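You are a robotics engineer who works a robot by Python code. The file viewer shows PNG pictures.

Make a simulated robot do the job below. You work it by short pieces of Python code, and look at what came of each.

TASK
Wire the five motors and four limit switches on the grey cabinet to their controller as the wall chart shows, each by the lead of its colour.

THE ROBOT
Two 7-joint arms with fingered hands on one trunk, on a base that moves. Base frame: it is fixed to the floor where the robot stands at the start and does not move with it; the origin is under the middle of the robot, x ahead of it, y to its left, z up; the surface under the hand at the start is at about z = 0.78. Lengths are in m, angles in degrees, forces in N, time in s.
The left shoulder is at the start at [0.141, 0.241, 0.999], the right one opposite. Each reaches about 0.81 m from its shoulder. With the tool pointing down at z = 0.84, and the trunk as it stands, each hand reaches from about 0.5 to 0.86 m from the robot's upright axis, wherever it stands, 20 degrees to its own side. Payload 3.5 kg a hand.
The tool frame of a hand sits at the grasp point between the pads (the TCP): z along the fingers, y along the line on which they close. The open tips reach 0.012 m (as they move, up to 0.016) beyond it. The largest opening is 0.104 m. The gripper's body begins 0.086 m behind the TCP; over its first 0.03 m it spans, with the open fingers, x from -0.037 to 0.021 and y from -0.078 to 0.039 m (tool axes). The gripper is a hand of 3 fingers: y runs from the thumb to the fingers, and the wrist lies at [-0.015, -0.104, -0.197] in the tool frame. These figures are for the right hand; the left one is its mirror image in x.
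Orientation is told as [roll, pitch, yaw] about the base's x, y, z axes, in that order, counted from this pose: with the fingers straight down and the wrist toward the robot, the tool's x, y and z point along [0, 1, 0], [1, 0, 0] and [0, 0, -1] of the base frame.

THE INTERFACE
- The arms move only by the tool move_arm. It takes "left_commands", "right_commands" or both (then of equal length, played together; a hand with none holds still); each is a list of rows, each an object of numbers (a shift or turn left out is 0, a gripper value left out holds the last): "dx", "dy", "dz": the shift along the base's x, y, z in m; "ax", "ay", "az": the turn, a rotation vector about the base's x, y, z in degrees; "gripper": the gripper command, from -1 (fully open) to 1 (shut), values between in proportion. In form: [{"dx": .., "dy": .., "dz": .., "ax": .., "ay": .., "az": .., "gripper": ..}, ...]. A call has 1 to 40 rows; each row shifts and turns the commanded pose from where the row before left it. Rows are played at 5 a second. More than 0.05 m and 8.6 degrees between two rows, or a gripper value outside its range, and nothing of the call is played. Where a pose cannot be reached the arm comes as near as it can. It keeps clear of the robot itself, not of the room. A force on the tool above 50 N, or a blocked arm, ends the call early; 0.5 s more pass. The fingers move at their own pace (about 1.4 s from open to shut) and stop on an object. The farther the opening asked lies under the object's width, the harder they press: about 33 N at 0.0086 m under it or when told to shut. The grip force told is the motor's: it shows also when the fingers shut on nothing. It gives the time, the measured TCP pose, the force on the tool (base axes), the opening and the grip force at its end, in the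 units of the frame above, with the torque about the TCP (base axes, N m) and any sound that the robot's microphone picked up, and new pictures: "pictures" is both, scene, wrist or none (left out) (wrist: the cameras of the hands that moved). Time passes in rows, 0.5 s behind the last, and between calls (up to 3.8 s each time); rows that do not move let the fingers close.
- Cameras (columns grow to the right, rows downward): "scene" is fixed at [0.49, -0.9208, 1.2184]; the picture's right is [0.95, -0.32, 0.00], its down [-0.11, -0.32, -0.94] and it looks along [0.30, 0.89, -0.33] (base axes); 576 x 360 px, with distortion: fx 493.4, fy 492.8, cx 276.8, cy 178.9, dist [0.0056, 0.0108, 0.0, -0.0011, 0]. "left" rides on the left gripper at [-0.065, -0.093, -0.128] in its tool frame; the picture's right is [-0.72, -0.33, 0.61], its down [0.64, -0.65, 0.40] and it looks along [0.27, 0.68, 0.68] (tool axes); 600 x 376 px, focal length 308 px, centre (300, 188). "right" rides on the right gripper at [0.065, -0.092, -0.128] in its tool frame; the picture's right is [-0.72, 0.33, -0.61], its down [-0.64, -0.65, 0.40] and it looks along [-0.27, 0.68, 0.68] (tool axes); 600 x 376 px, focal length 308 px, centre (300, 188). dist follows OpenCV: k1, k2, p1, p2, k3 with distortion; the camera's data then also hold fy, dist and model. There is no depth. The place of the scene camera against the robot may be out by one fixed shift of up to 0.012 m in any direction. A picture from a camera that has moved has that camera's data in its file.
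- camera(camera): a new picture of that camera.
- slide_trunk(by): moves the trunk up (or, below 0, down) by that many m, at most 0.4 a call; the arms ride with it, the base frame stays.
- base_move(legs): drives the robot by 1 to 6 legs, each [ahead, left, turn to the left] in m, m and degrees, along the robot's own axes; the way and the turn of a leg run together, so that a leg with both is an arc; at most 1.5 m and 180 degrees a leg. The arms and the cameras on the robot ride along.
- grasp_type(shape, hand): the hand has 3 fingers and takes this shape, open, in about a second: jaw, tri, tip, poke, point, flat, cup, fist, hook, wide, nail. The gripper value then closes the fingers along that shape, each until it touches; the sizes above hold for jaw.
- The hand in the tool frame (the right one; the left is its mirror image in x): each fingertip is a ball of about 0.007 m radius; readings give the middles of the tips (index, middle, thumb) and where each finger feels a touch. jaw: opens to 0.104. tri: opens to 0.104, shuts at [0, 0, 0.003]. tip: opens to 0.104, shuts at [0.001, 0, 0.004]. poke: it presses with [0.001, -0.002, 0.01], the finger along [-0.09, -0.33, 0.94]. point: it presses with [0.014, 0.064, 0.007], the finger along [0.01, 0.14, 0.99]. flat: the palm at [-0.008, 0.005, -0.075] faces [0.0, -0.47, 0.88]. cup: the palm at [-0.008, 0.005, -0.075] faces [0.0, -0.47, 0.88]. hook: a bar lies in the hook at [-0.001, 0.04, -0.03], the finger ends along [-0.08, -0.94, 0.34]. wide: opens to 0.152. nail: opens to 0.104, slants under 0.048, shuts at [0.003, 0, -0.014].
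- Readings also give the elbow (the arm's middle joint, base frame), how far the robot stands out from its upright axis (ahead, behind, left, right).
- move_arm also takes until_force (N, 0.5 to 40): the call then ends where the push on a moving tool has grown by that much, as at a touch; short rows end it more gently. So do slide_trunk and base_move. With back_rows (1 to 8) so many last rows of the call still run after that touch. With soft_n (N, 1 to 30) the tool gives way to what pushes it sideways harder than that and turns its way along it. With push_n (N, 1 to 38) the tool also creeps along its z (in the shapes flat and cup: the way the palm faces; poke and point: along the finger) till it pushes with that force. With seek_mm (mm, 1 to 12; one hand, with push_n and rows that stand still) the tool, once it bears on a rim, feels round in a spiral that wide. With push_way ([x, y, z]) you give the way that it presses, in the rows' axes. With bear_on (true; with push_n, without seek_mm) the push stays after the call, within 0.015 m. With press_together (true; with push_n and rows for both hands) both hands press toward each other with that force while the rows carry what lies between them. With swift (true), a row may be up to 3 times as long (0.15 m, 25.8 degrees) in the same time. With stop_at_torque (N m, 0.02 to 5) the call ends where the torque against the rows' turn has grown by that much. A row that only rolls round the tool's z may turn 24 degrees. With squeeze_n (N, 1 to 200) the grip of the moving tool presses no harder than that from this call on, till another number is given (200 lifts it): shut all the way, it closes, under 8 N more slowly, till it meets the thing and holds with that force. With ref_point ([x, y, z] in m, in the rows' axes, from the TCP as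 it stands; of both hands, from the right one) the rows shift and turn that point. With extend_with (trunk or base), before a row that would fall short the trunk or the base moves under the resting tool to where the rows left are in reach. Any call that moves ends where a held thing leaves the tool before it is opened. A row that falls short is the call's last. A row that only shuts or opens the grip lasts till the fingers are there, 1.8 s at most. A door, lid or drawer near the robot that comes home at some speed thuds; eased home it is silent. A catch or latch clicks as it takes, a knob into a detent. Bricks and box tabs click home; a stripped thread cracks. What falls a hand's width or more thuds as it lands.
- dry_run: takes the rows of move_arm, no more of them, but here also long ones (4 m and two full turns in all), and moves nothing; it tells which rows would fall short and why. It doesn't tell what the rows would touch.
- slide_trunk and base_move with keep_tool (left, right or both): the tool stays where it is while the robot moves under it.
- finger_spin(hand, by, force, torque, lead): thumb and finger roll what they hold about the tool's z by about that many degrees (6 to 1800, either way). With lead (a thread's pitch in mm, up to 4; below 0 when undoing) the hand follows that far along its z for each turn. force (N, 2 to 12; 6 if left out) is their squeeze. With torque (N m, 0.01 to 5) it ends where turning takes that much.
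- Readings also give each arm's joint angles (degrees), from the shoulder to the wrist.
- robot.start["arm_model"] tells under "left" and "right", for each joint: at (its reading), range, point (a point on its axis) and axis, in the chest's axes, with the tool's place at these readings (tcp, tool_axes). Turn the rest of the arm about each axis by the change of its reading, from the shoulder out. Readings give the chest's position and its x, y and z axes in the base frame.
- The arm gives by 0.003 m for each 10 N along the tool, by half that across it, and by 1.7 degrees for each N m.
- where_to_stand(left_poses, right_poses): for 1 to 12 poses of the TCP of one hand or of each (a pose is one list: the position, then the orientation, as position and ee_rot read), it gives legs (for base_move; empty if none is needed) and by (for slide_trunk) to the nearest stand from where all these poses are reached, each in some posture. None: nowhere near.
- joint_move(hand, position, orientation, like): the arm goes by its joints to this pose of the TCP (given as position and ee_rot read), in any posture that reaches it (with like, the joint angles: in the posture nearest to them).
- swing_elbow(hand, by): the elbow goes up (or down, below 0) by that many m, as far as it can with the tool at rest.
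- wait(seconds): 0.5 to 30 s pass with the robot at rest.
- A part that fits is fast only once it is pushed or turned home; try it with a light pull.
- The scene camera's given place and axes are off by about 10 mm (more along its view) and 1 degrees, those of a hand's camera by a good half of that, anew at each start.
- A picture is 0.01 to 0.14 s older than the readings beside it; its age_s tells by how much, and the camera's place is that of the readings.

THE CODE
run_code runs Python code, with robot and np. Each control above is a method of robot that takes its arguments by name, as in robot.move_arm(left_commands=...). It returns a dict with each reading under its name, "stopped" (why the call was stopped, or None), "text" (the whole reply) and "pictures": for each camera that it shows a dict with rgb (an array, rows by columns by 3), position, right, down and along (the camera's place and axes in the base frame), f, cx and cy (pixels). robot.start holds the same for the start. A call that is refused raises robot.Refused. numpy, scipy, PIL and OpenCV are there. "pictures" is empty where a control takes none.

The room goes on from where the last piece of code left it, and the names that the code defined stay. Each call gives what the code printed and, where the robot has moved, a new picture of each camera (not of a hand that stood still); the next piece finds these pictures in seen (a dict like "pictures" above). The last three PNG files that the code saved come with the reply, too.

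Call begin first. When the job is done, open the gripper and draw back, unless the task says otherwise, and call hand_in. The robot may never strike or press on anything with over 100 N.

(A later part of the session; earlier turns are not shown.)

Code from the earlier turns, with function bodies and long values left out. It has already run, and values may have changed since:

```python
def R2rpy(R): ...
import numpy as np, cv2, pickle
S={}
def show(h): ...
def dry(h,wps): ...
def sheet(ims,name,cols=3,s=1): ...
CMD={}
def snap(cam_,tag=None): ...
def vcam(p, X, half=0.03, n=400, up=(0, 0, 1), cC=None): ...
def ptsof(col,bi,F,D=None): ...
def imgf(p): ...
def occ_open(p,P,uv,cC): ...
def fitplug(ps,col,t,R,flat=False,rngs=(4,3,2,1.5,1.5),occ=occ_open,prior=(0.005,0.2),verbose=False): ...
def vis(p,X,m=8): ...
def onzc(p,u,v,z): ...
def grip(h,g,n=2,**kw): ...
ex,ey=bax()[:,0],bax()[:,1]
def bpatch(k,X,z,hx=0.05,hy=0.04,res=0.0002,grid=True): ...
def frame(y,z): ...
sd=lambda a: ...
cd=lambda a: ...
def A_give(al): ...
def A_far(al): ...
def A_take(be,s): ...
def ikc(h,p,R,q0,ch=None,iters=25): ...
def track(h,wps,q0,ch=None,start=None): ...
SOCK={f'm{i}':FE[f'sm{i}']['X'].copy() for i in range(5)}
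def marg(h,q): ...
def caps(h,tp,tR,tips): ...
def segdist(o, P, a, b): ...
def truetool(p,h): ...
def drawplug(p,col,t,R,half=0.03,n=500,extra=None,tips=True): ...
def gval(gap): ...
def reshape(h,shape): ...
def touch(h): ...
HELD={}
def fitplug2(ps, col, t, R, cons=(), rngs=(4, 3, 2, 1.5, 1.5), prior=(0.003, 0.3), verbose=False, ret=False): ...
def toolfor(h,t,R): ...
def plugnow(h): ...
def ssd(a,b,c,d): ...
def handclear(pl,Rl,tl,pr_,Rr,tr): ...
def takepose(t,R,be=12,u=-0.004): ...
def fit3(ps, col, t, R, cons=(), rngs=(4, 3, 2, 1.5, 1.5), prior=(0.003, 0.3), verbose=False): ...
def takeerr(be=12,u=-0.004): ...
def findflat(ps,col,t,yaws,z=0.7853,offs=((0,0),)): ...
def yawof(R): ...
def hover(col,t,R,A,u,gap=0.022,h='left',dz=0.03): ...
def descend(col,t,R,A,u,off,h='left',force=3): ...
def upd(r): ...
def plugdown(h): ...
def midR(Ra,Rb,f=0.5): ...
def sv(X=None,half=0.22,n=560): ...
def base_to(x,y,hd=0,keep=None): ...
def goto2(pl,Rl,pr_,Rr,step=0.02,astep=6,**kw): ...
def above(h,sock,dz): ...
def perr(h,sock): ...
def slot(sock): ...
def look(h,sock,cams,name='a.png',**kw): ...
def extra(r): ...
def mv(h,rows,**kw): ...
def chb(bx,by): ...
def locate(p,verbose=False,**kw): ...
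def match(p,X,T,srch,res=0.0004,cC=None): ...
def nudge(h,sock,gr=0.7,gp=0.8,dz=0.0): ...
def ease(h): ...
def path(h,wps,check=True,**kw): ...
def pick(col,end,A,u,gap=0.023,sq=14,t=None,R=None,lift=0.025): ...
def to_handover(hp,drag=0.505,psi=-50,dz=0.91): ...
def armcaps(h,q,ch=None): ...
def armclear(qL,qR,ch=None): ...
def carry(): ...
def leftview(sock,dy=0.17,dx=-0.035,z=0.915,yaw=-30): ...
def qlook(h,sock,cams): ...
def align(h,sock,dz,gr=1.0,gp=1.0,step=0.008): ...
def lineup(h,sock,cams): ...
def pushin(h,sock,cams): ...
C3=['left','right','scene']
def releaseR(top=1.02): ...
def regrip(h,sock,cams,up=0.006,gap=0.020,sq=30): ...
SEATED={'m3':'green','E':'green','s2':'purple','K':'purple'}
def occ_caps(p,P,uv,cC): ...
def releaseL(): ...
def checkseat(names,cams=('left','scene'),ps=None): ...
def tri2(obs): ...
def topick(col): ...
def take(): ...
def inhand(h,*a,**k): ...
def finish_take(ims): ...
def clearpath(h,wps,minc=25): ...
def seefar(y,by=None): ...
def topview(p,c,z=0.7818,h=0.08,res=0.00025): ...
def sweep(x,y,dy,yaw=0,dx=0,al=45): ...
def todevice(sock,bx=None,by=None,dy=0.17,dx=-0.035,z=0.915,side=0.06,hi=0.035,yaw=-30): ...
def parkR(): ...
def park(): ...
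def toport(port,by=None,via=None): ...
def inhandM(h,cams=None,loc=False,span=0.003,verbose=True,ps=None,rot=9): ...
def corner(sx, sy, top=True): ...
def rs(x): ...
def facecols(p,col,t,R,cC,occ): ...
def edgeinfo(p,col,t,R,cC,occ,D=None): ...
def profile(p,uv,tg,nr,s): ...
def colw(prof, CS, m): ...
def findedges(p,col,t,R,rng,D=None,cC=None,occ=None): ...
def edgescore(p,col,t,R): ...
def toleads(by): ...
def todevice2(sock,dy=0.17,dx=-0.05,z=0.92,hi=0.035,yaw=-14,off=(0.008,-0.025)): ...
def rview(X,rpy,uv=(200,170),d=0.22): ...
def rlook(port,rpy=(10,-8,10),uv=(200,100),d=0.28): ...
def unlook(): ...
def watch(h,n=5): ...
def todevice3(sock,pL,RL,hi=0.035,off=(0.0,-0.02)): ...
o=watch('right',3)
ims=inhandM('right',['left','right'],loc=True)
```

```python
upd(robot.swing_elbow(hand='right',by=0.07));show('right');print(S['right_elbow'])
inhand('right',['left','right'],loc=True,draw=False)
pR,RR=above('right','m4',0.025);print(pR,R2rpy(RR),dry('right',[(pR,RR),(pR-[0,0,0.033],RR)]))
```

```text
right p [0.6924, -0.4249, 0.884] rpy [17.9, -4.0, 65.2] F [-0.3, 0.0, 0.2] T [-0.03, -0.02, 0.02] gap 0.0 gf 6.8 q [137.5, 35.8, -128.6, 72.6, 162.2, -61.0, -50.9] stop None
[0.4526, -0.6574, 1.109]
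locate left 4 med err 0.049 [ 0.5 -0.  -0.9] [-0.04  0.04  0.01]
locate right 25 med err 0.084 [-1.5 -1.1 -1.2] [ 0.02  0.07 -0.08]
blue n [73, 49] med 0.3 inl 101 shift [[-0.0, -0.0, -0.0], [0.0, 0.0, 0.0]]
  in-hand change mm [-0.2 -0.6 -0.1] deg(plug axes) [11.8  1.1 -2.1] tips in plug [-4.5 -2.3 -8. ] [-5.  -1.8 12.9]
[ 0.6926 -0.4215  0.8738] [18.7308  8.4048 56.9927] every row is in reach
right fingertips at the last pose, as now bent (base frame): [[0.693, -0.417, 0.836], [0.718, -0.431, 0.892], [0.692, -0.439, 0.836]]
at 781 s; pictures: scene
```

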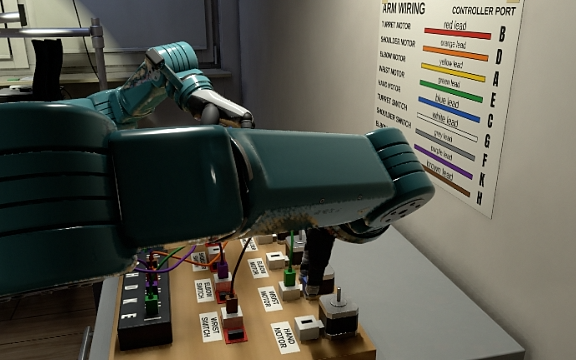

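```python
inhandM('right',C3,loc=True);look('right','m4',C3)
align('right','m4',0.022,gr=0.9);show('right');print(S['right_fingertips'])
inhandM('right',C3,loc=True);ims=look('right','m4',C3);sheet(ims,'a.png',cols=3)
```

```text
multi [10.7, 10.6, 10.6, 10.6, 10.6, 10.5, 9.8, 9.7, 9.4, 9.4, 8.9, 8.1, 7.5] moved [-0.2  0.1  0.3] [-2.8  0.4 -0. ]
blue n [65, 50, 50] med 0.3 inl 133 shift [[-0.3, -0.2, 0.1], [0.0, 0.0, 0.0], [-0.1, -0.0, -0.1]]
  in-hand change mm [-0.1 -0.1 -0.1] deg(plug axes) [ 1.   1.2 -0.2] tips in plug [-4.6 -2.2 -8.3] [-5.6 -2.4 12.6]
few 2
locate right 25 med err 0.085 [-1.5 -1.1 -1.2] [ 0.02  0.07 -0.08]
blue n [68, 52, 51] med 0.3 inl 131 shift [[-0.3, -0.3, 0.1], [0.0, 0.0, 0.0], [-0.1, -0.0, -0.1]]
  in-hand change mm [-0.  0. -0.] deg(plug axes) [-0.2 -0.1 -0. ] tips in plug [-4.6 -2.2 -8.3] [-5.6 -2.4 12.6]
  tongue tip vs m4 (ex,ey,z) mm [ 3.6  1.8 35.6] tilt deg [12.1 -5.7 10.3]
right p [0.6923, -0.4195, 0.8712] rpy [18.1, 7.9, 56.1] F [0.3, -0.1, -0.4] T [0.0, -0.01, 0.0] gap 0.0 gf 6.8 q [139.3, 32.3, -128.4, 74.2, 150.8, -60.2, -30.9] stop None
[[0.0021, 0.0053, 0.0042], [-0.0077, -0.002, -0.0583], [-0.0065, -0.0141, 0.0035]]
multi [10.9, 10.9, 10.9, 10.8, 10.8, 10.8, 10.8, 10.7, 10.7, 10.7, 10.7, 10.5, 9.1] moved [ 1.4 -0.8  0.3] [10.6 -1.5 -1. ]
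blue n [55, 51, 55] med 0.21 inl 140 shift [[-0.8, -0.2, 0.1], [0.0, 0.0, 0.0], [-0.1, 0.0, -0.0]]
  in-hand change mm [-0.  0.  0.] deg(plug axes) [ 0.2 -0.1 -0.3] tips in plug [ -4.6  -3.  -10. ] [-5.3 -1.8 11.2]
few 2
locate right 15 med err 0.053 [-1.3 -1.2  1.1] [-0.03  0.14  0.01]
blue n [59, 56, 57] med 0.26 inl 129 shift [[-0.7, -0.2, 0.1], [0.0, 0.0, 0.0], [-0.1, -0.0, -0.0]]
  in-hand change mm [0.  0.1 0. ] deg(plug axes) [-0.2 -0.5  0.2] tips in plug [-4.8 -2.9 -9.9] [-5.2 -1.8 11.3]
  tongue tip vs m4 (ex,ey,z) mm [-2.  -0.2 23.1] tilt deg [-0.6  0.8 -9.3]
at 783 s; pictures: scene, right, a.png
```

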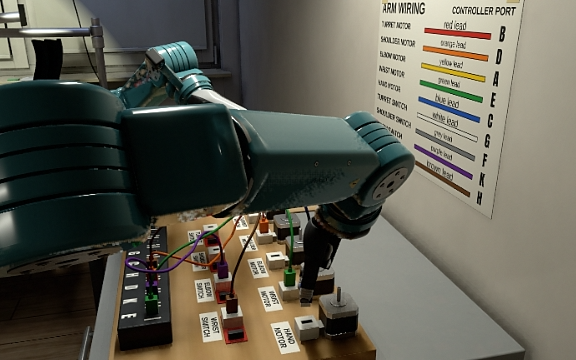

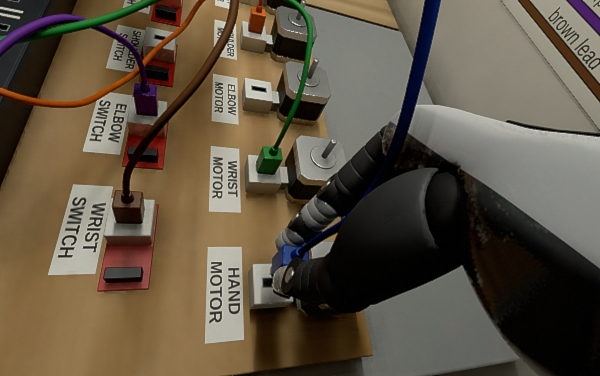

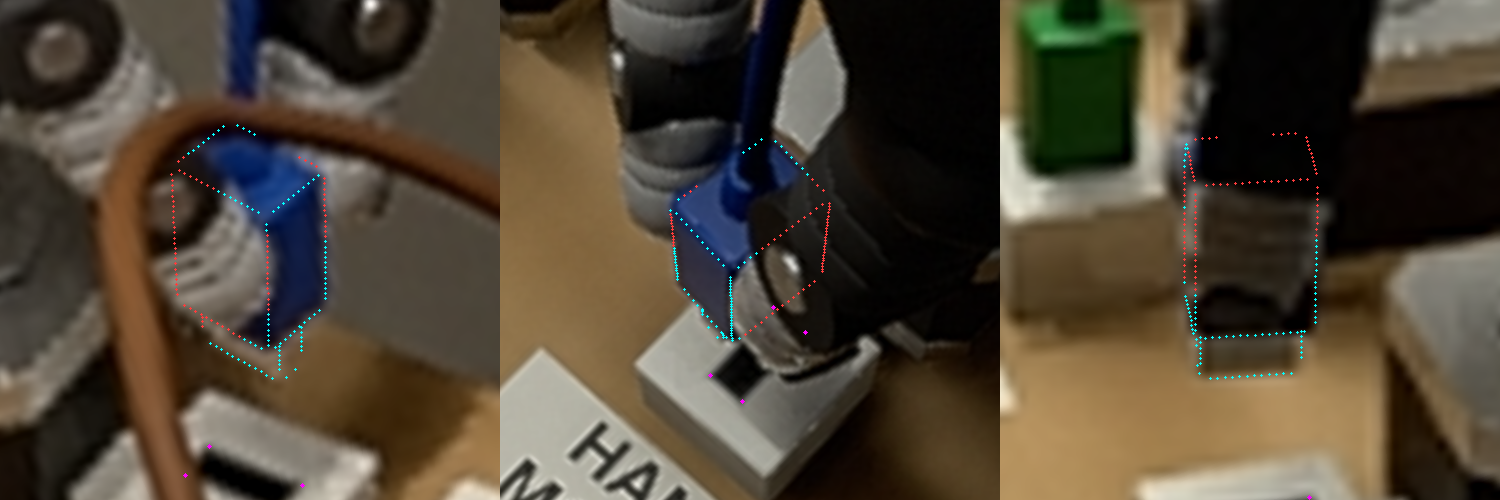

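```python
upd(robot.wait(seconds=2));print(S['right_fingertips']);qlook('right','m4',C3)
ims=lineup('right','m4',C3);sheet(ims,'a.png',cols=3);show('right');print(S['right_fingertips'])
```

```text
[[0.0021, 0.0053, 0.0042], [-0.0077, -0.002, -0.0583], [-0.0065, -0.0141, 0.0035]]
   loc ['left', 'right'] shift 0.0001  tongue tip vs m4 (ex,ey,z) mm [-1.9 -0.  23.1] tilt deg [-0.6  0.9 -9. ]
   loc ['right'] shift 0.0006  tongue tip vs m4 (ex,ey,z) mm [0.1 0.2 7.1] tilt deg [ 1.5 -0.9 -0.2]
   loc ['right'] shift 0.0006  tongue tip vs m4 (ex,ey,z) mm [-0.3 -0.3  2. ] tilt deg [ 0.   0.  -0.2]
right p [0.6927, -0.4226, 0.8516] rpy [17.4, 7.0, 64.8] F [0.5, 0.0, -0.7] T [0.02, 0.01, 0.01] gap 0.0 gf 6.9 q [128.6, 33.6, -114.7, 69.9, 140.8, -67.2, -35.6] stop None
[[0.0021, 0.0053, 0.0042], [-0.0077, -0.002, -0.0583], [-0.0068, -0.0145, 0.0042]]
at 788 s; pictures: scene, right, a.png
```

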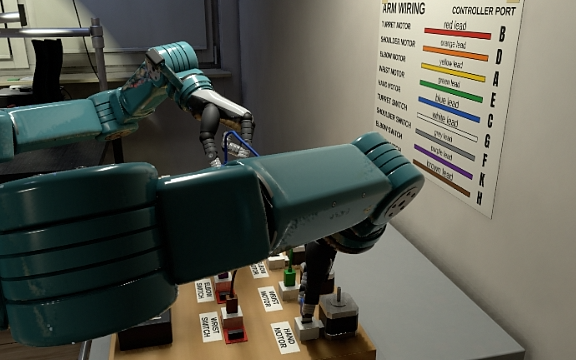

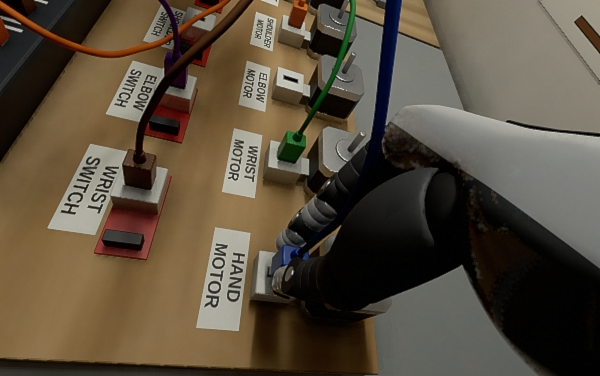

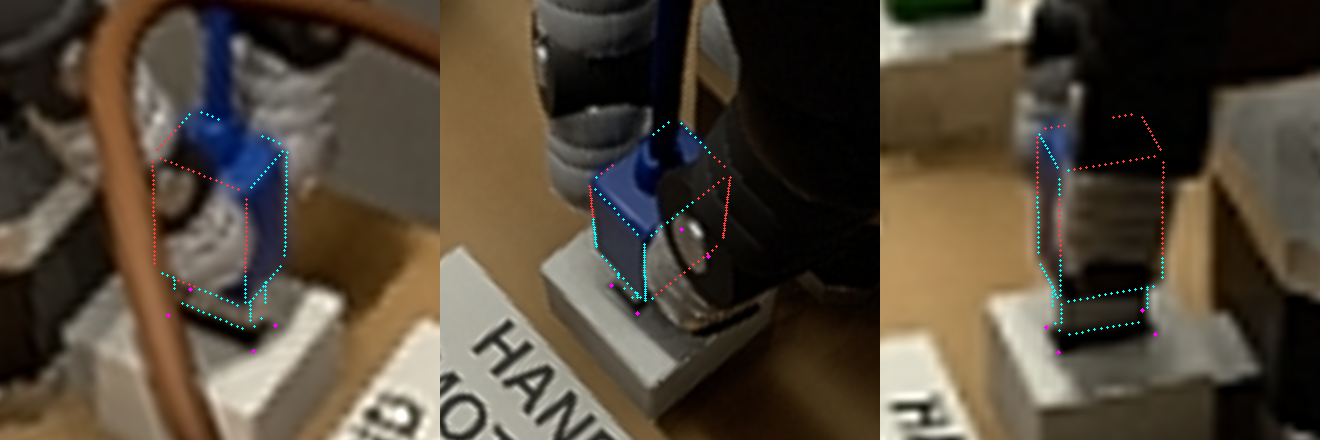

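```python
r=mv('right',[dict(dz=-0.001)]*8,until_force=5);show('right');print(S['right_fingertips'])
ims,e,a=qlook('right','m4',C3);sheet(ims,'a.png',cols=3)
```

```text
right p [0.6935, -0.4215, 0.8456] rpy [17.4, 7.0, 64.8] F [-0.3, 0.5, 0.2] T [0.03, -0.02, -0.01] gap 0.0 gf 6.8 q [127.0, 34.1, -112.2, 70.0, 138.5, -67.6, -34.6] stop stopped in row 8 (right hand): the force on the tool changed by as much as was asked; the commanded pose now lies on the row's line, as far along as the tool got
[[0.0021, 0.0053, 0.0042], [-0.0077, -0.002, -0.0583], [-0.0068, -0.0145, 0.0042]]
   loc ['left', 'right'] shift 0.0  tongue tip vs m4 (ex,ey,z) mm [ 0.4 -0.4 -2.3] tilt deg [-2.3 -1.   0.4]
at 790 s; pictures: scene, right, a.png
```

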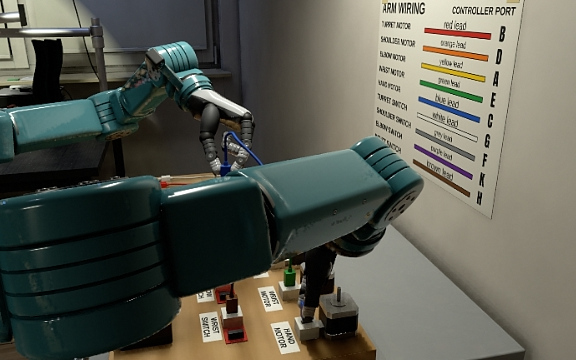

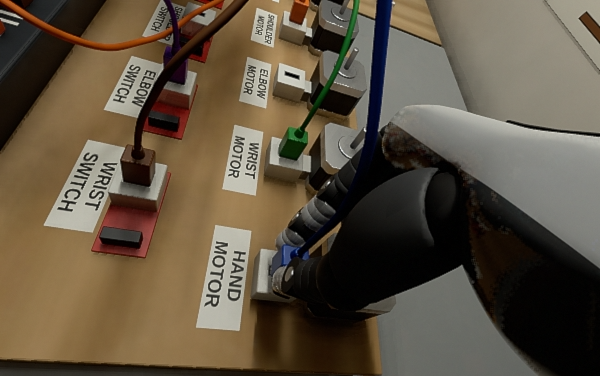

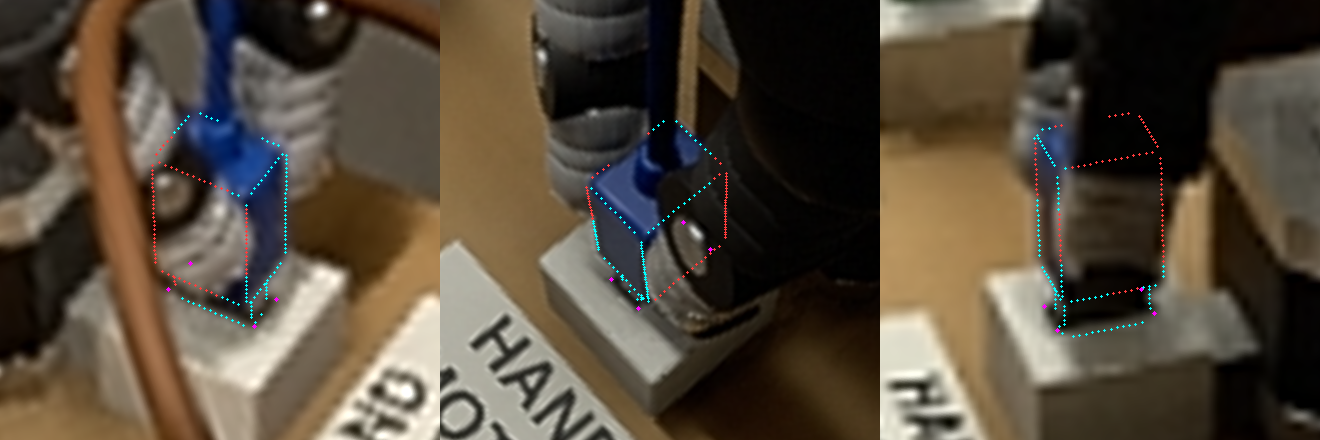

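```python
r=mv('right',[dict(dz=-0.001)]*4,until_force=8);show('right')
ims,e,a=qlook('right','m4',C3)
mv('right',[dict(gripper=1.0),dict()],squeeze_n=12);show('right');print(S['right_fingertips'])
F0=max(0,S['right_contact_force'][2])
r=mv('right',[dict(dz=-0.001)]*10,until_force=15-F0);show('right');print(r.get('heard'),S['right_fingertips'])
i2,e,a=qlook('right','m4',C3);sheet(ims+i2,'a.png',cols=3)
```

```text
right p [0.6926, -0.4213, 0.8446] rpy [17.3, 6.9, 64.8] F [0.3, -0.9, 6.7] T [-0.01, 0.02, -0.01] gap 0.0 gf 6.8 q [126.7, 34.1, -112.1, 70.1, 138.4, -67.3, -34.7] stop None
   loc ['left', 'right'] shift 0.0001  tongue tip vs m4 (ex,ey,z) mm [ 0.6  0.3 -2.8] tilt deg [-1.5 -1.4  1.6]
right p [0.6925, -0.4211, 0.8444] rpy [17.3, 6.9, 64.8] F [0.8, -1.6, 5.6] T [-0.04, -0.01, -0.08] gap 0.0 gf 12.6 q [126.7, 34.1, -112.1, 70.1, 138.4, -67.3, -34.6] stop None
[[0.002, 0.0037, 0.0045], [-0.0077, -0.002, -0.0583], [-0.007, -0.0138, 0.0034]]
  extra {'heard': 'snap'}
right p [0.6924, -0.4205, 0.8387] rpy [17.2, 6.9, 64.5] F [0.0, -3.0, 9.2] T [-0.1, 0.04, -0.04] gap 0.0 gf 12.0 q [126.0, 34.3, -112.0, 70.4, 137.8, -66.6, -34.7] stop None
snap [[0.0048, 0.0027, 0.0039], [-0.0077, -0.002, -0.0583], [-0.0055, -0.0142, 0.0028]]
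   loc ['left', 'right'] shift 0.0001  tongue tip vs m4 (ex,ey,z) mm [ 0.5 -0.3 -8.9] tilt deg [-1.9 -3.8  1.7]
at 795 s; pictures: scene, right, a.png
```

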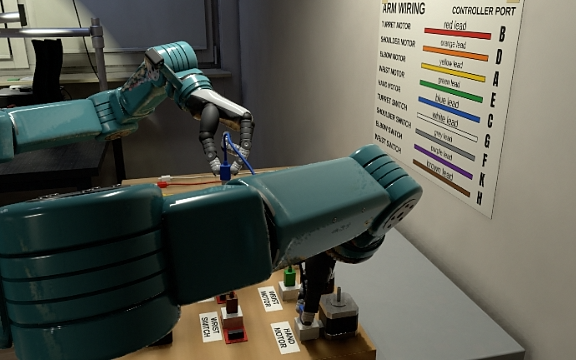

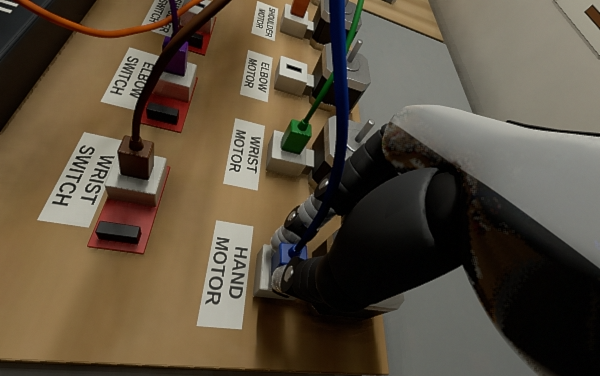

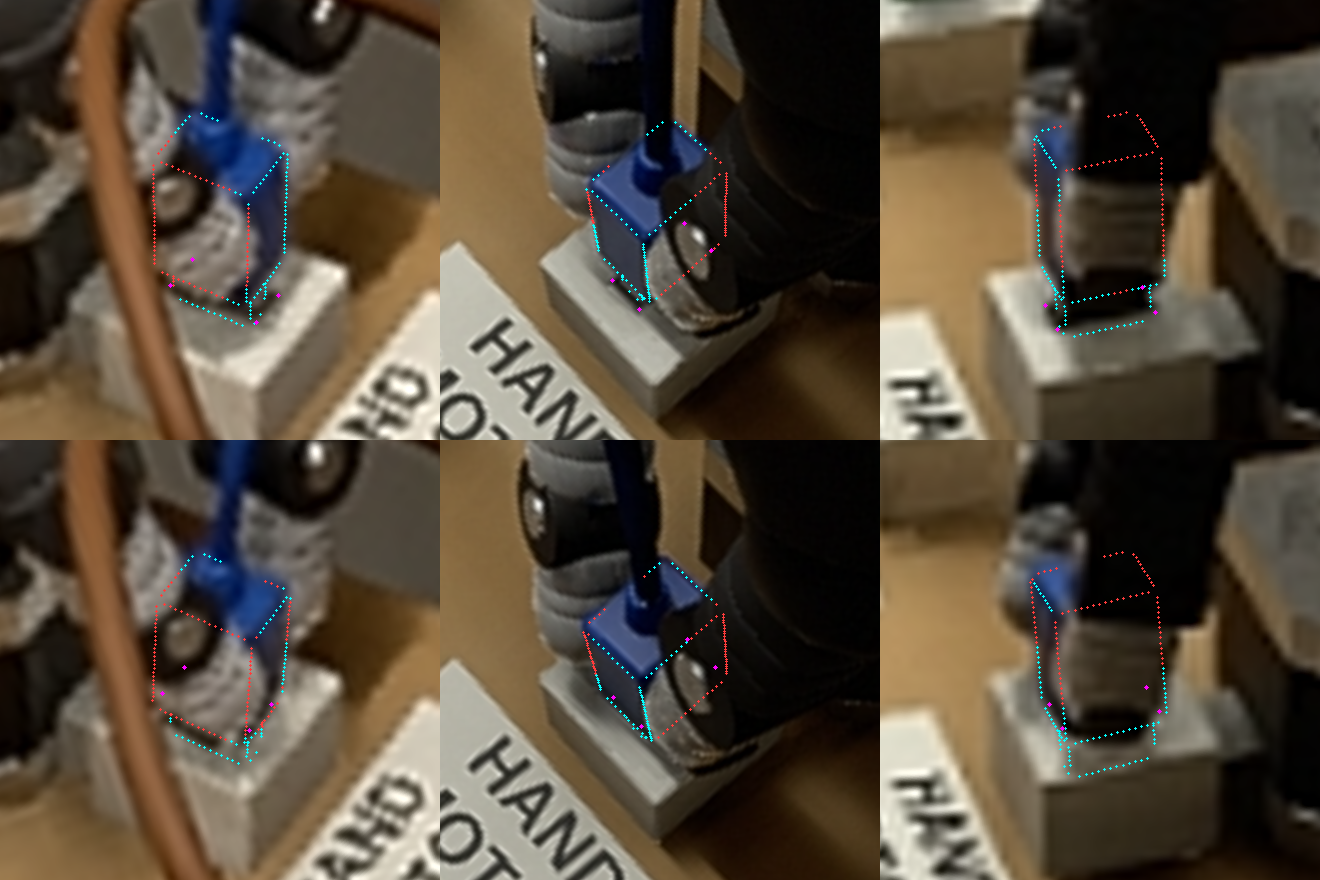

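```python
SEATED['m4']='blue'
def releaseR(top=1.02,away=0.028):
    ease('right');mv('right',[dict(gripper=gval(0.020)),dict()]);HELD.pop('right')
    p_=CMD['right'][0].copy();d=-CMD['right'][1][:,0]*[1,1,0];d/=np.linalg.norm(d)
    path('right',[(p_+[0,0,0.035],CMD['right'][1]),(p_+d*away+[0,0,0.06],CMD['right'][1])],step=0.008,until_force=4.5);show('right')
    ims=inhand('left',['left','right'],loc=True)
    X=np.array([0.6,p_[1]+0.1,0.93]);i=[sv(X,0.2,700)]
    path('right',[(np.r_[(p_+d*away)[:2],top],CMD['right'][1])],step=0.008,until_force=4);show('right')
    i.append(sv(X,0.2,700));sheet(i,'b.png',cols=2)
    return ims
ims=releaseR(1.03);sheet(ims,'a.png',cols=2)
```

```text
right p [0.6926, -0.4233, 0.8393] rpy [17.3, 7.2, 64.7] F [2.4, -2.1, -0.3] T [-0.03, 0.02, -0.01] gap 0.0 gf 11.8 q [126.0, 34.4, -111.7, 70.4, 137.7, -67.0, -34.6] stop None
right p [0.7191, -0.4332, 0.8983] rpy [17.4, 7.1, 64.6] F [-0.4, 0.4, 0.1] T [0.04, -0.01, -0.02] gap 0.0192 gf 0.1 q [128.1, 28.8, -108.9, 54.9, 140.2, -78.7, -38.0] stop None
locate left 3 med err 0.097 [ 0.7 -0.6 -0.2] [-0.02  0.09  0.05]
locate right 12 med err 0.055 [-1.  -1.4  0.6] [-0.03  0.11 -0.03]
blue n [31, 0] med 0.27 inl 27 shift [[0.0, -0.0, -0.0], [0.0, 0.0, 0.0]]
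  in-hand change mm [-0.6 -2.1 -1.3] deg(plug axes) [ 7.2  3.9 13. ] tips in plug [ -6.7 -11.3   2.4] [ 1.1 11.5  1.1]
right p [0.7167, -0.4336, 1.0286] rpy [17.4, 7.1, 64.6] F [0.8, -1.0, -0.7] T [0.0, 0.01, -0.01] gap 0.0192 gf 0.1 q [135.5, 16.0, -101.8, 26.5, 139.2, -101.3, -38.7] stop None
at 809 s; pictures: scene, right, b.png, a.png
```

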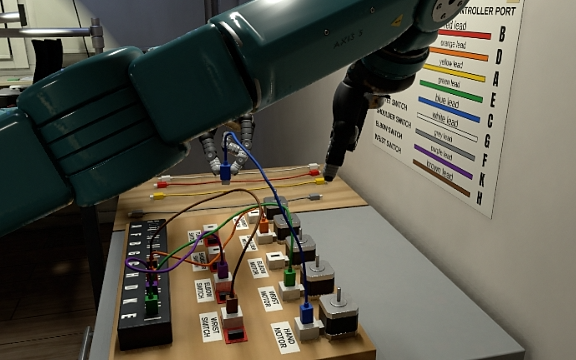

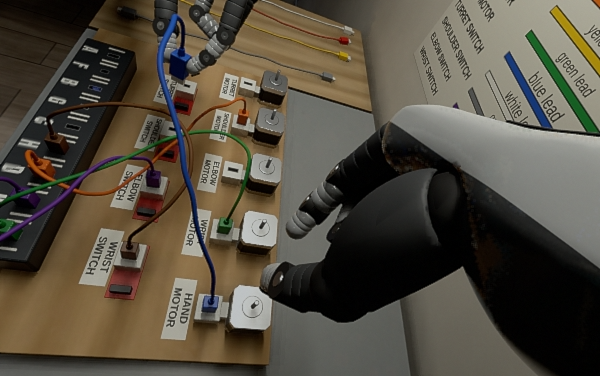

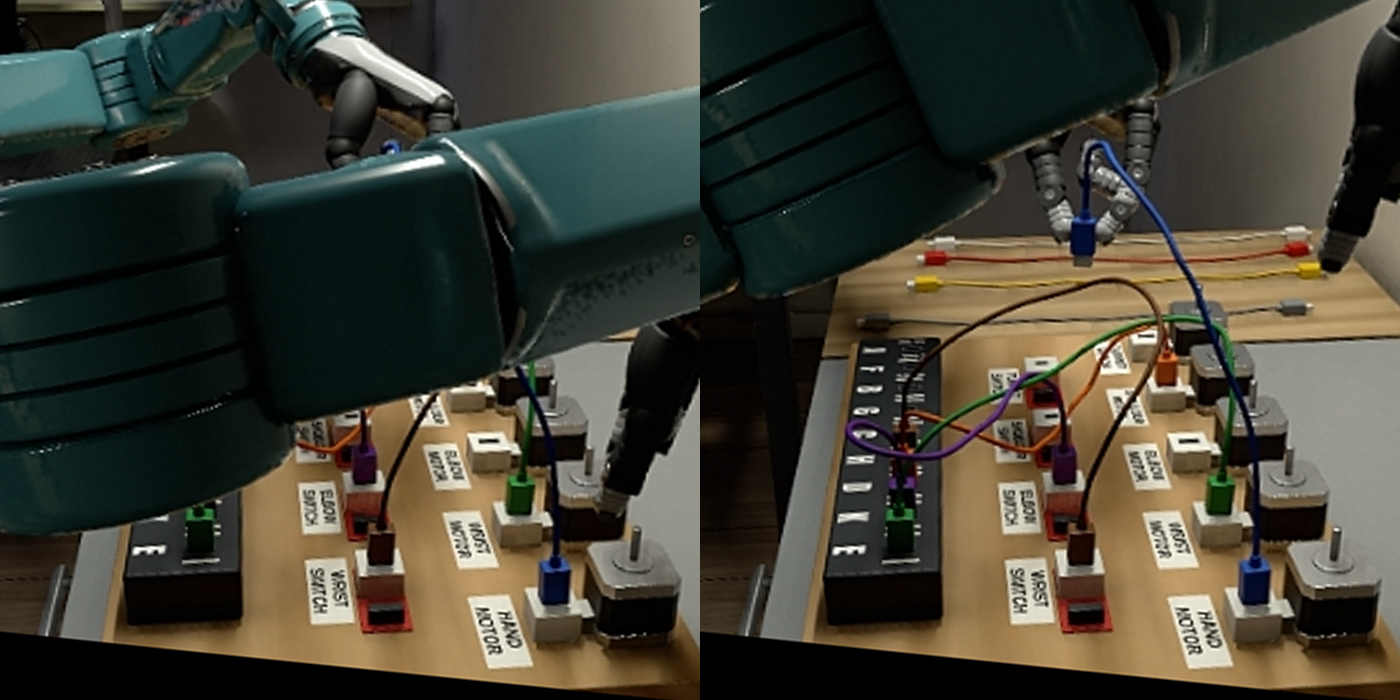

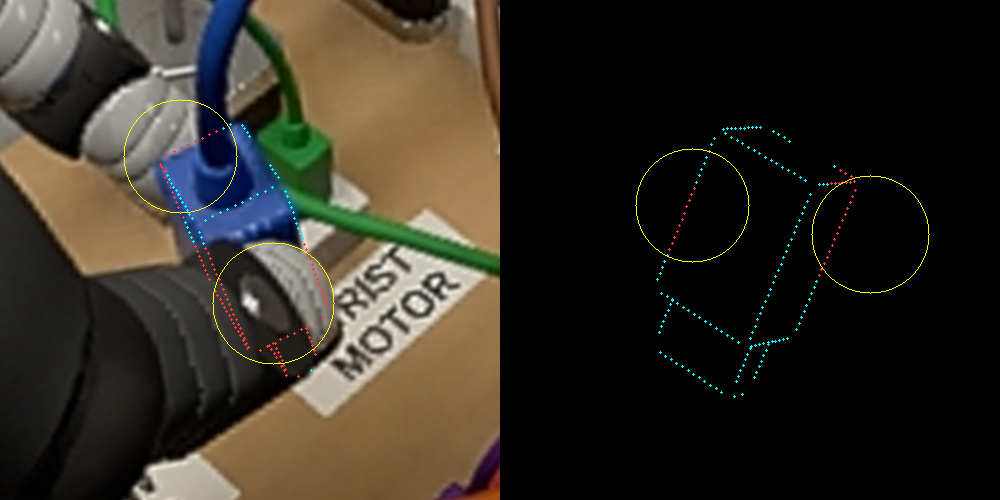

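```python
ims=inhandM('left',C3,loc=True);ims=inhandM('left',C3,loc=True);sheet(ims,'a.png',cols=3);print(S['left_fingertips'])
print(R2rpy(above('left','C',0.025)[1]))
park()
```

```text
multi [11.2, 11.2, 9.5, 8.5, 7.3, 7.0, 6.8, 6.3, 6.3, 6.2, 6.2, 5.9, 5.8] moved [1.1 2.2 1.1] [ -3.8  -5.8 -16.8]
blue n [29, 90, 105] med 0.28 inl 193 shift [[-0.0, -0.0, -0.0], [0.0, 0.0, 0.0], [0.0, -0.0, 0.0]]
  in-hand change mm [ 0.1 -0.1  0. ] deg(plug axes) [-0.6  0.1 -0.3] tips in plug [ -4.4 -10.7   1.7] [-3.7 13.5  1.7]
multi [11.2, 11.2, 11.2, 11.2, 11.2, 11.2, 11.2, 11.2, 11.2, 11.1, 11.1, 9.9, 9.7] moved [-0.  0. -0.] [ 0.5 -0.1  0.1]
blue n [29, 91, 105] med 0.27 inl 193 shift [[-0.0, -0.0, -0.0], [0.0, 0.0, 0.0], [0.1, -0.0, 0.0]]
  in-hand change mm [ 0. -0.  0.] deg(plug axes) [-0.3  0.  -0.1] tips in plug [ -4.4 -10.7   1.7] [-3.7 13.5  1.7]
[[-0.0009, 0.0123, 0.0035], [0.0087, -0.0026, -0.0589], [-0.0003, -0.0118, 0.0029]]
[-38.8687  -2.0274  -2.2285]
right p [0.4854, -0.7322, 1.0498] rpy [-0.2, -20.0, 0.3] F [0.1, -0.5, -0.3] T [0.01, 0.01, 0.0] gap 0.0192 gf 0.1 q [152.0, 106.0, -74.8, 120.6, 94.8, -88.5, 14.4] stop None
at 814 s; pictures: scene, right, a.png
```

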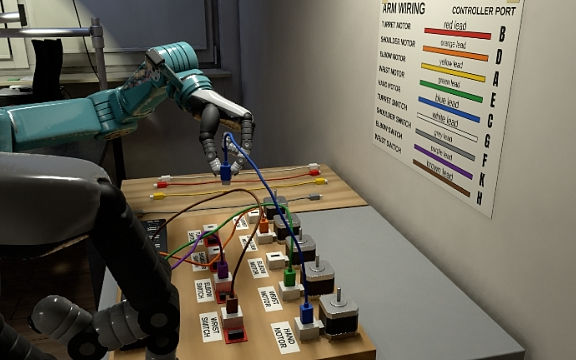

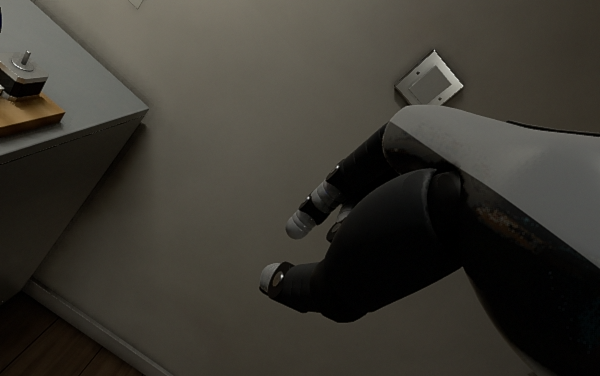

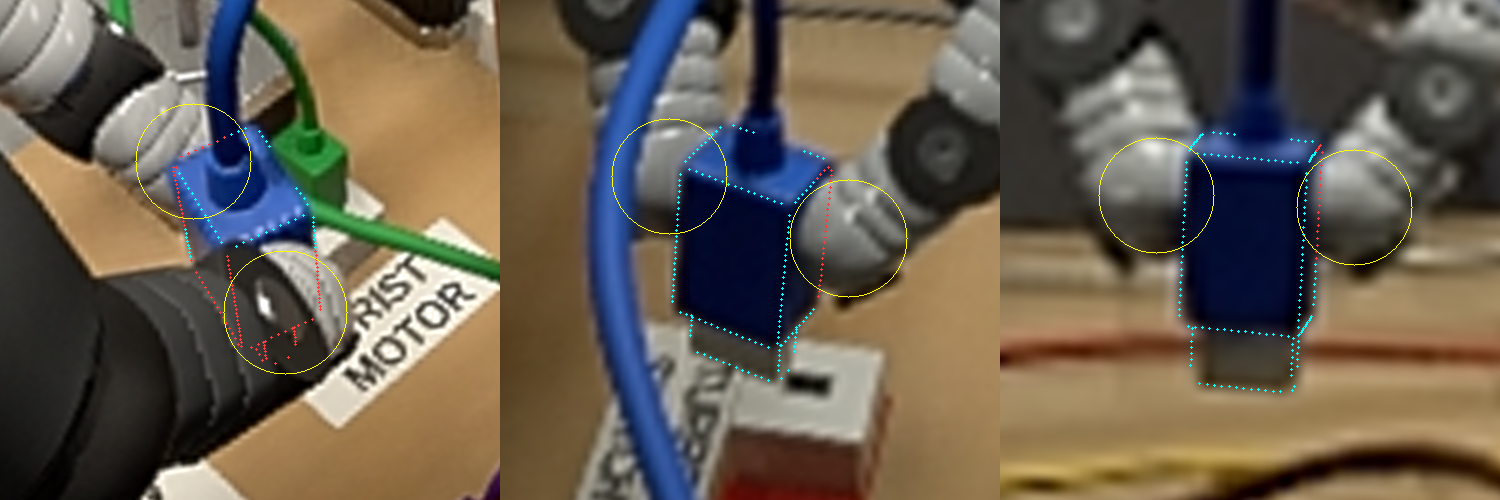

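```python
def toport2(port,via,by=None):
    yb=SOCK[port][1]+0.11 if by is None else by
    base_to(-0.04,yb,keep='left');show('left')
    pE,RE=above('left',port,0.025);R0_=CMD['left'][1];n=len(via)
    w=[(np.array(v),midR(R0_,RE,(k+1)/(n+0.0))) for k,v in enumerate(via)]+[(pE+ey*0.004,RE)]
    ims=[]
    for x in w:
        path('left',[x],step=0.008,astep=3,until_force=5);ims.append(sv(np.array([0.6,-0.27,0.93]),0.2,600))
    show('left');sheet(ims,'b.png',cols=3)
    base_to(-0.11,yb,keep='left');rlook(port)
    inhandM('left',C3,loc=True);print(S['left_fingertips']);return look('left',port,C3)
ims=toport2('C',[[0.59,-0.222,0.945],[0.55,-0.218,0.91]]);sheet(ims,'a.png',cols=3)
```

```text
base [-0.0417, -0.1203, -0.7] None
left p [0.6338, -0.2313, 0.9754] rpy [-42.8, 0.3, -19.1] F [0.1, -0.3, -0.2] T [-0.01, 0.07, 0.02] gap 0.013 gf 11.7 q [108.5, 6.4, -62.8, 60.9, 84.0, -59.5, 46.9] stop None
left p [0.5195, -0.2247, 0.8867] rpy [-38.9, -2.4, -2.5] F [0.2, 1.1, 0.2] T [0.0, -0.01, -0.04] gap 0.013 gf 12.0 q [100.4, 18.5, -75.5, 110.6, 44.5, -69.0, 104.2] stop None
base [-0.1127, -0.1221, -0.7] None
view tcp [ 0.431 -0.363  0.884] cam [ 0.315 -0.341  1.007]
  arm clearance (127, 3, 1)
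right p [0.431, -0.3605, 0.8834] rpy [10.0, -8.3, 10.1] F [-0.1, 0.0, 0.1] T [-0.01, 0.0, 0.02] gap 0.0192 gf 0.1 q [126.4, 73.6, -96.0, 130.0, 71.0, -57.6, 55.9] stop None
multi [9.9, 9.9, 9.9, 9.9, 9.9, 9.9, 9.9, 9.9, 9.8, 9.7, 8.4, 8.0, 7.2] moved [-0.1  0.6  0.1] [ 1.3  1.5 -3.5]
blue n [34, 93, 93] med 0.25 inl 193 shift [[-0.0, -0.0, -0.0], [-0.0, -0.0, -0.0], [0.1, 0.0, 0.1]]
  in-hand change mm [-0. -0. -0.] deg(plug axes) [ 0.1 -0.  -0. ] tips in plug [ -3.9 -10.8   1.5] [-4.5 13.8  1.3]
[[-0.0013, 0.0128, 0.0037], [0.0087, -0.0026, -0.0589], [-0.0003, -0.0118, 0.0029]]
locate left 12 med err 0.146 [-0.3 -0.7 -0.7] [-0.15  0.01 -0.03]
locate right 16 med err 0.131 [-0.2  0.1  0.2] [ 0.01 -0.01  0.02]
blue n [33, 95, 98] med 0.28 inl 179 shift [[-0.0, 0.0, -0.0], [0.0, -0.0, -0.0], [0.0, 0.0, 0.1]]
  in-hand change mm [-0.4  0.1  0. ] deg(plug axes) [ 1.5  0.4 -0.3] tips in plug [ -3.6 -10.7   2.1] [-4.4 14.   1.2]
  tongue tip vs C (ex,ey,z) mm [ 4.9  0.9 26.1] tilt deg [-1.8 -4.1 -3.3]
at 832 s; pictures: scene, right, left, b.png, a.png
```

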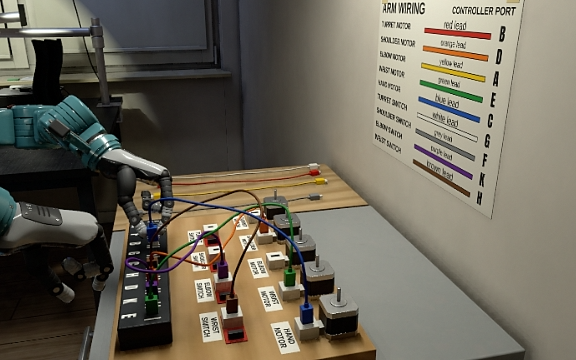

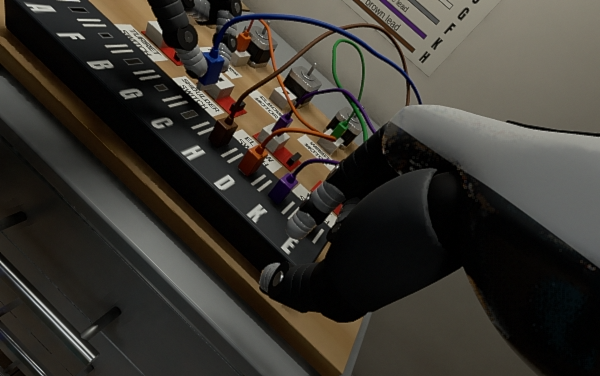

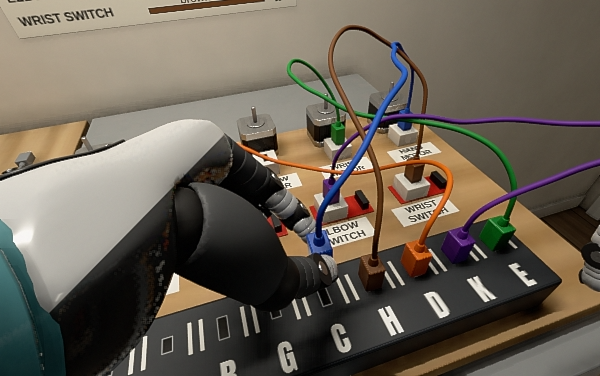

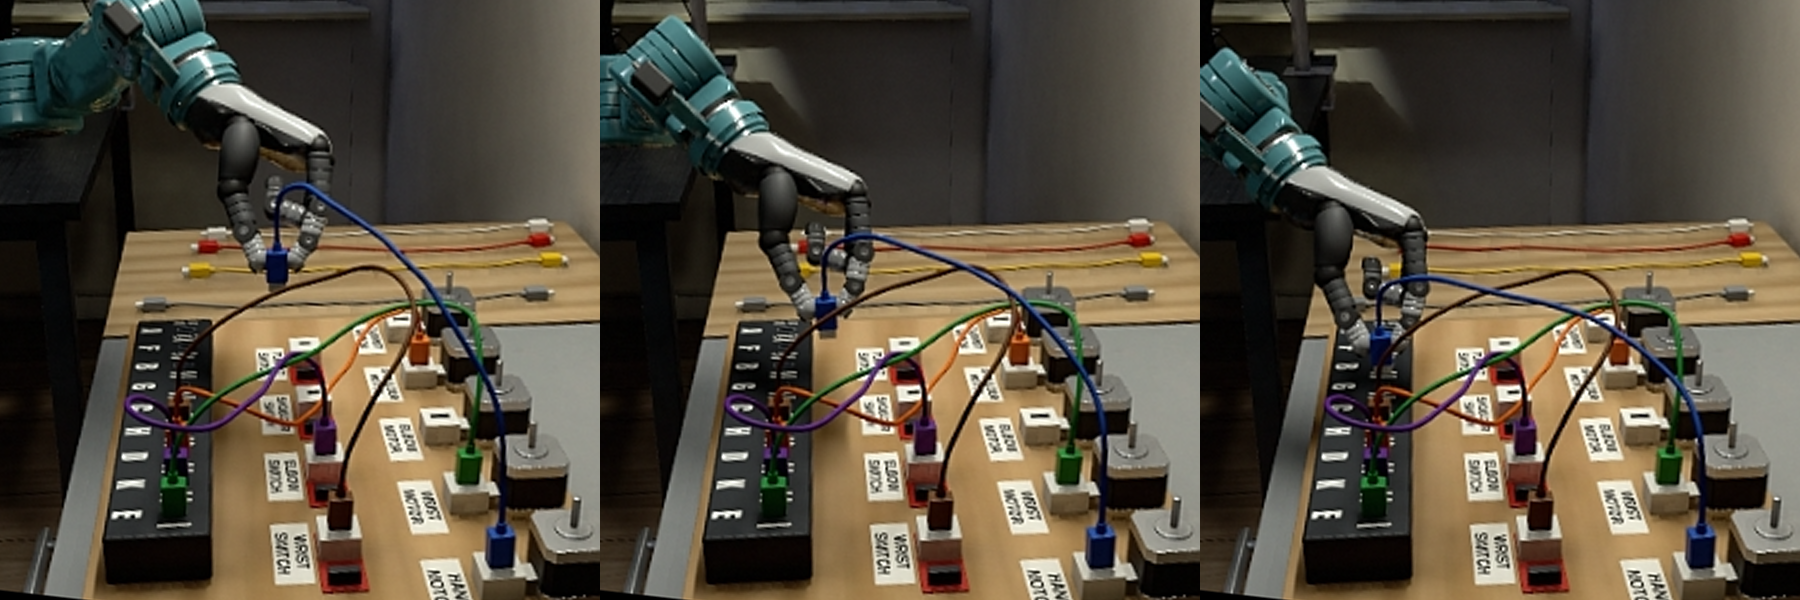

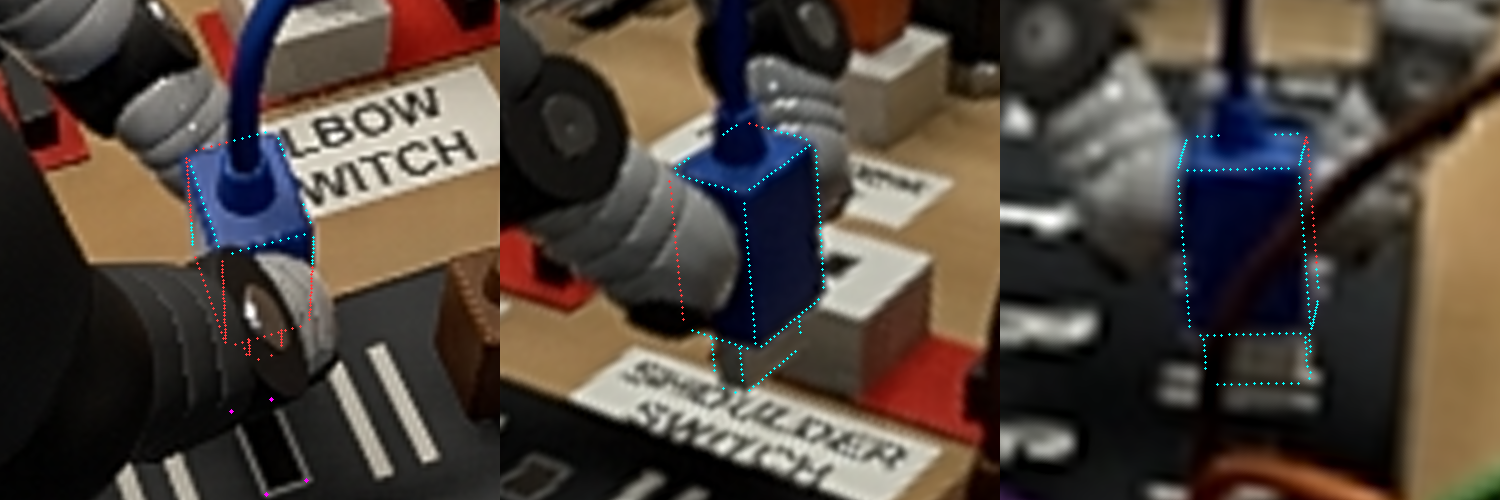

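```python
ims=lineup('left','C',C3);show('left')
r=mv('left',[dict(dz=-0.001)]*8,until_force=5);show('left');print(S['left_fingertips'])
i2,e,a=qlook('left','C',C3);sheet(ims+i2,'a.png',cols=3)
```

```text
loc ['left', 'right'] shift 0.0  tongue tip vs C (ex,ey,z) mm [0.3 0.8 9.5] tilt deg [ 0.3 -1.3 -0.4]
   loc ['left', 'right'] shift 0.0001  tongue tip vs C (ex,ey,z) mm [-1.6 -0.6  1.7] tilt deg [0.6 2.5 4.7]
   loc ['left', 'right'] shift 0.0001  tongue tip vs C (ex,ey,z) mm [1.1 0.5 2.2] tilt deg [-0.1 -0.5  2.6]
   loc ['left', 'right'] shift 0.0  tongue tip vs C (ex,ey,z) mm [ 0.2 -0.5  2.1] tilt deg [0.1 0.2 0.6]
left p [0.5178, -0.2294, 0.8637] rpy [-37.4, 0.2, -3.5] F [0.4, 0.3, -0.2] T [0.03, 0.0, 0.03] gap 0.0122 gf 11.9 q [100.1, 15.5, -75.9, 92.7, 51.9, -60.1, 90.4] stop None
left p [0.5179, -0.2275, 0.8597] rpy [-37.4, 0.2, -3.5] F [0.8, 0.6, 2.4] T [-0.02, -0.04, 0.01] gap 0.0126 gf 11.5 q [99.6, 15.7, -76.0, 93.0, 51.3, -60.0, 90.5] stop stopped in row 8 (left hand): the force on the tool changed by as much as was asked; the commanded pose now lies on the row's line, as far along as the tool got
[[-0.0006, 0.0129, 0.0034], [0.0087, -0.0026, -0.0589], [-0.0007, -0.0121, 0.0032]]
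   loc ['left', 'right'] shift 0.0  tongue tip vs C (ex,ey,z) mm [-0.4  0.9 -1.6] tilt deg [ 1.4 -0.   0.1]
at 839 s; pictures: scene, left, a.png
```

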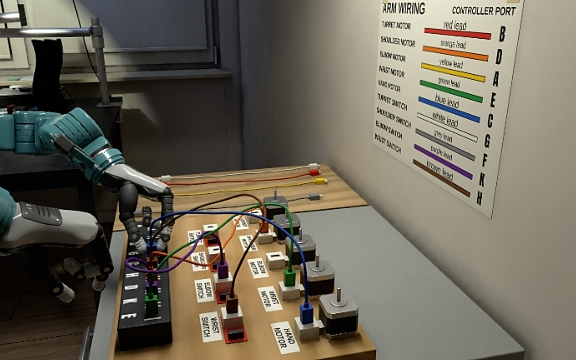

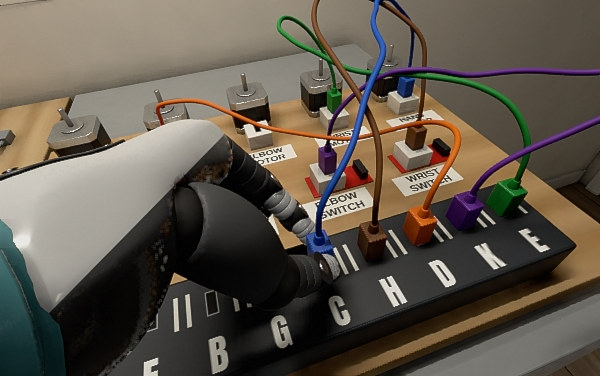

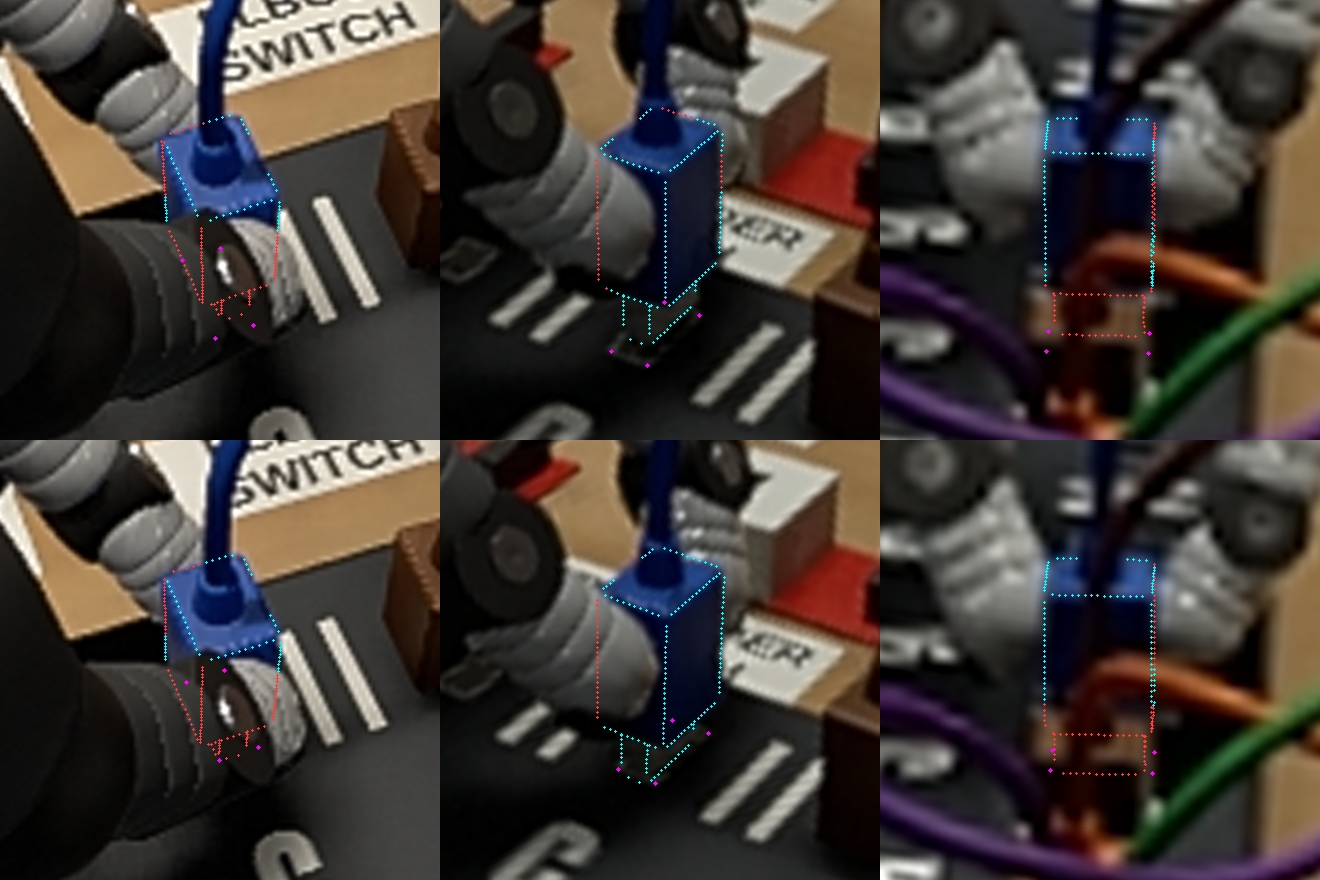

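```python
def pushhome(h,sock,cams,sq):
    out=[];snapd=False
    r=mv(h,[dict(dz=-0.001)]*3,until_force=6);snapd|='snap' in str(r.get('heard'))
    r=mv(h,[dict(gripper=1.0),dict()],squeeze_n=sq);snapd|='snap' in str(r.get('heard'));show(h)
    ims,e,a=qlook(h,sock,cams)
    for k in range(3):
        if snapd:break
        if e[2]>-0.5 or np.abs(a).max()>8: print('NOT IN');return ims,False
        if e[2]>-4 and (np.abs(a).max()>2.5 or np.hypot(*e[:2])>0.9): nudge(h,sock,0.6,0.6)
        F0=max(0,S[h+'_contact_force'][2])
        if F0>12:break
        r=mv(h,[dict(dz=-0.001)]*int(min(14,8+e[2]+6)),until_force=15-F0);snapd|='snap' in str(r.get('heard'));show(h)
        ims,e,a=qlook(h,sock,cams)
    print('SNAP' if snapd else 'no snap');return ims,snapd
i2,ok=pushhome('left','C',C3,22);sheet(i2,'a.png',cols=3)
```

```text
left p [0.5177, -0.2272, 0.8576] rpy [-37.3, 0.1, -3.5] F [1.3, -0.4, 5.9] T [-0.01, -0.01, 0.01] gap 0.0127 gf 21.9 q [99.3, 15.8, -76.0, 93.1, 50.9, -59.7, 90.5] stop None
   loc ['left', 'right'] shift 0.0  tongue tip vs C (ex,ey,z) mm [-0.2  0.7 -1.9] tilt deg [-0.4  1.1  1.2]
  extra {'heard': 'snap'}
left p [0.5173, -0.2278, 0.8516] rpy [-37.7, -0.1, -3.6] F [-1.5, 1.3, 13.1] T [0.0, -0.02, 0.0] gap 0.0127 gf 22.1 q [98.2, 15.8, -76.2, 93.0, 49.8, -58.7, 90.6] stop None
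   loc ['left', 'right'] shift 0.0  tongue tip vs C (ex,ey,z) mm [-0.3  1.  -8. ] tilt deg [2.1 0.7 0.5]
SNAP
at 844 s; pictures: scene, left, a.png
```

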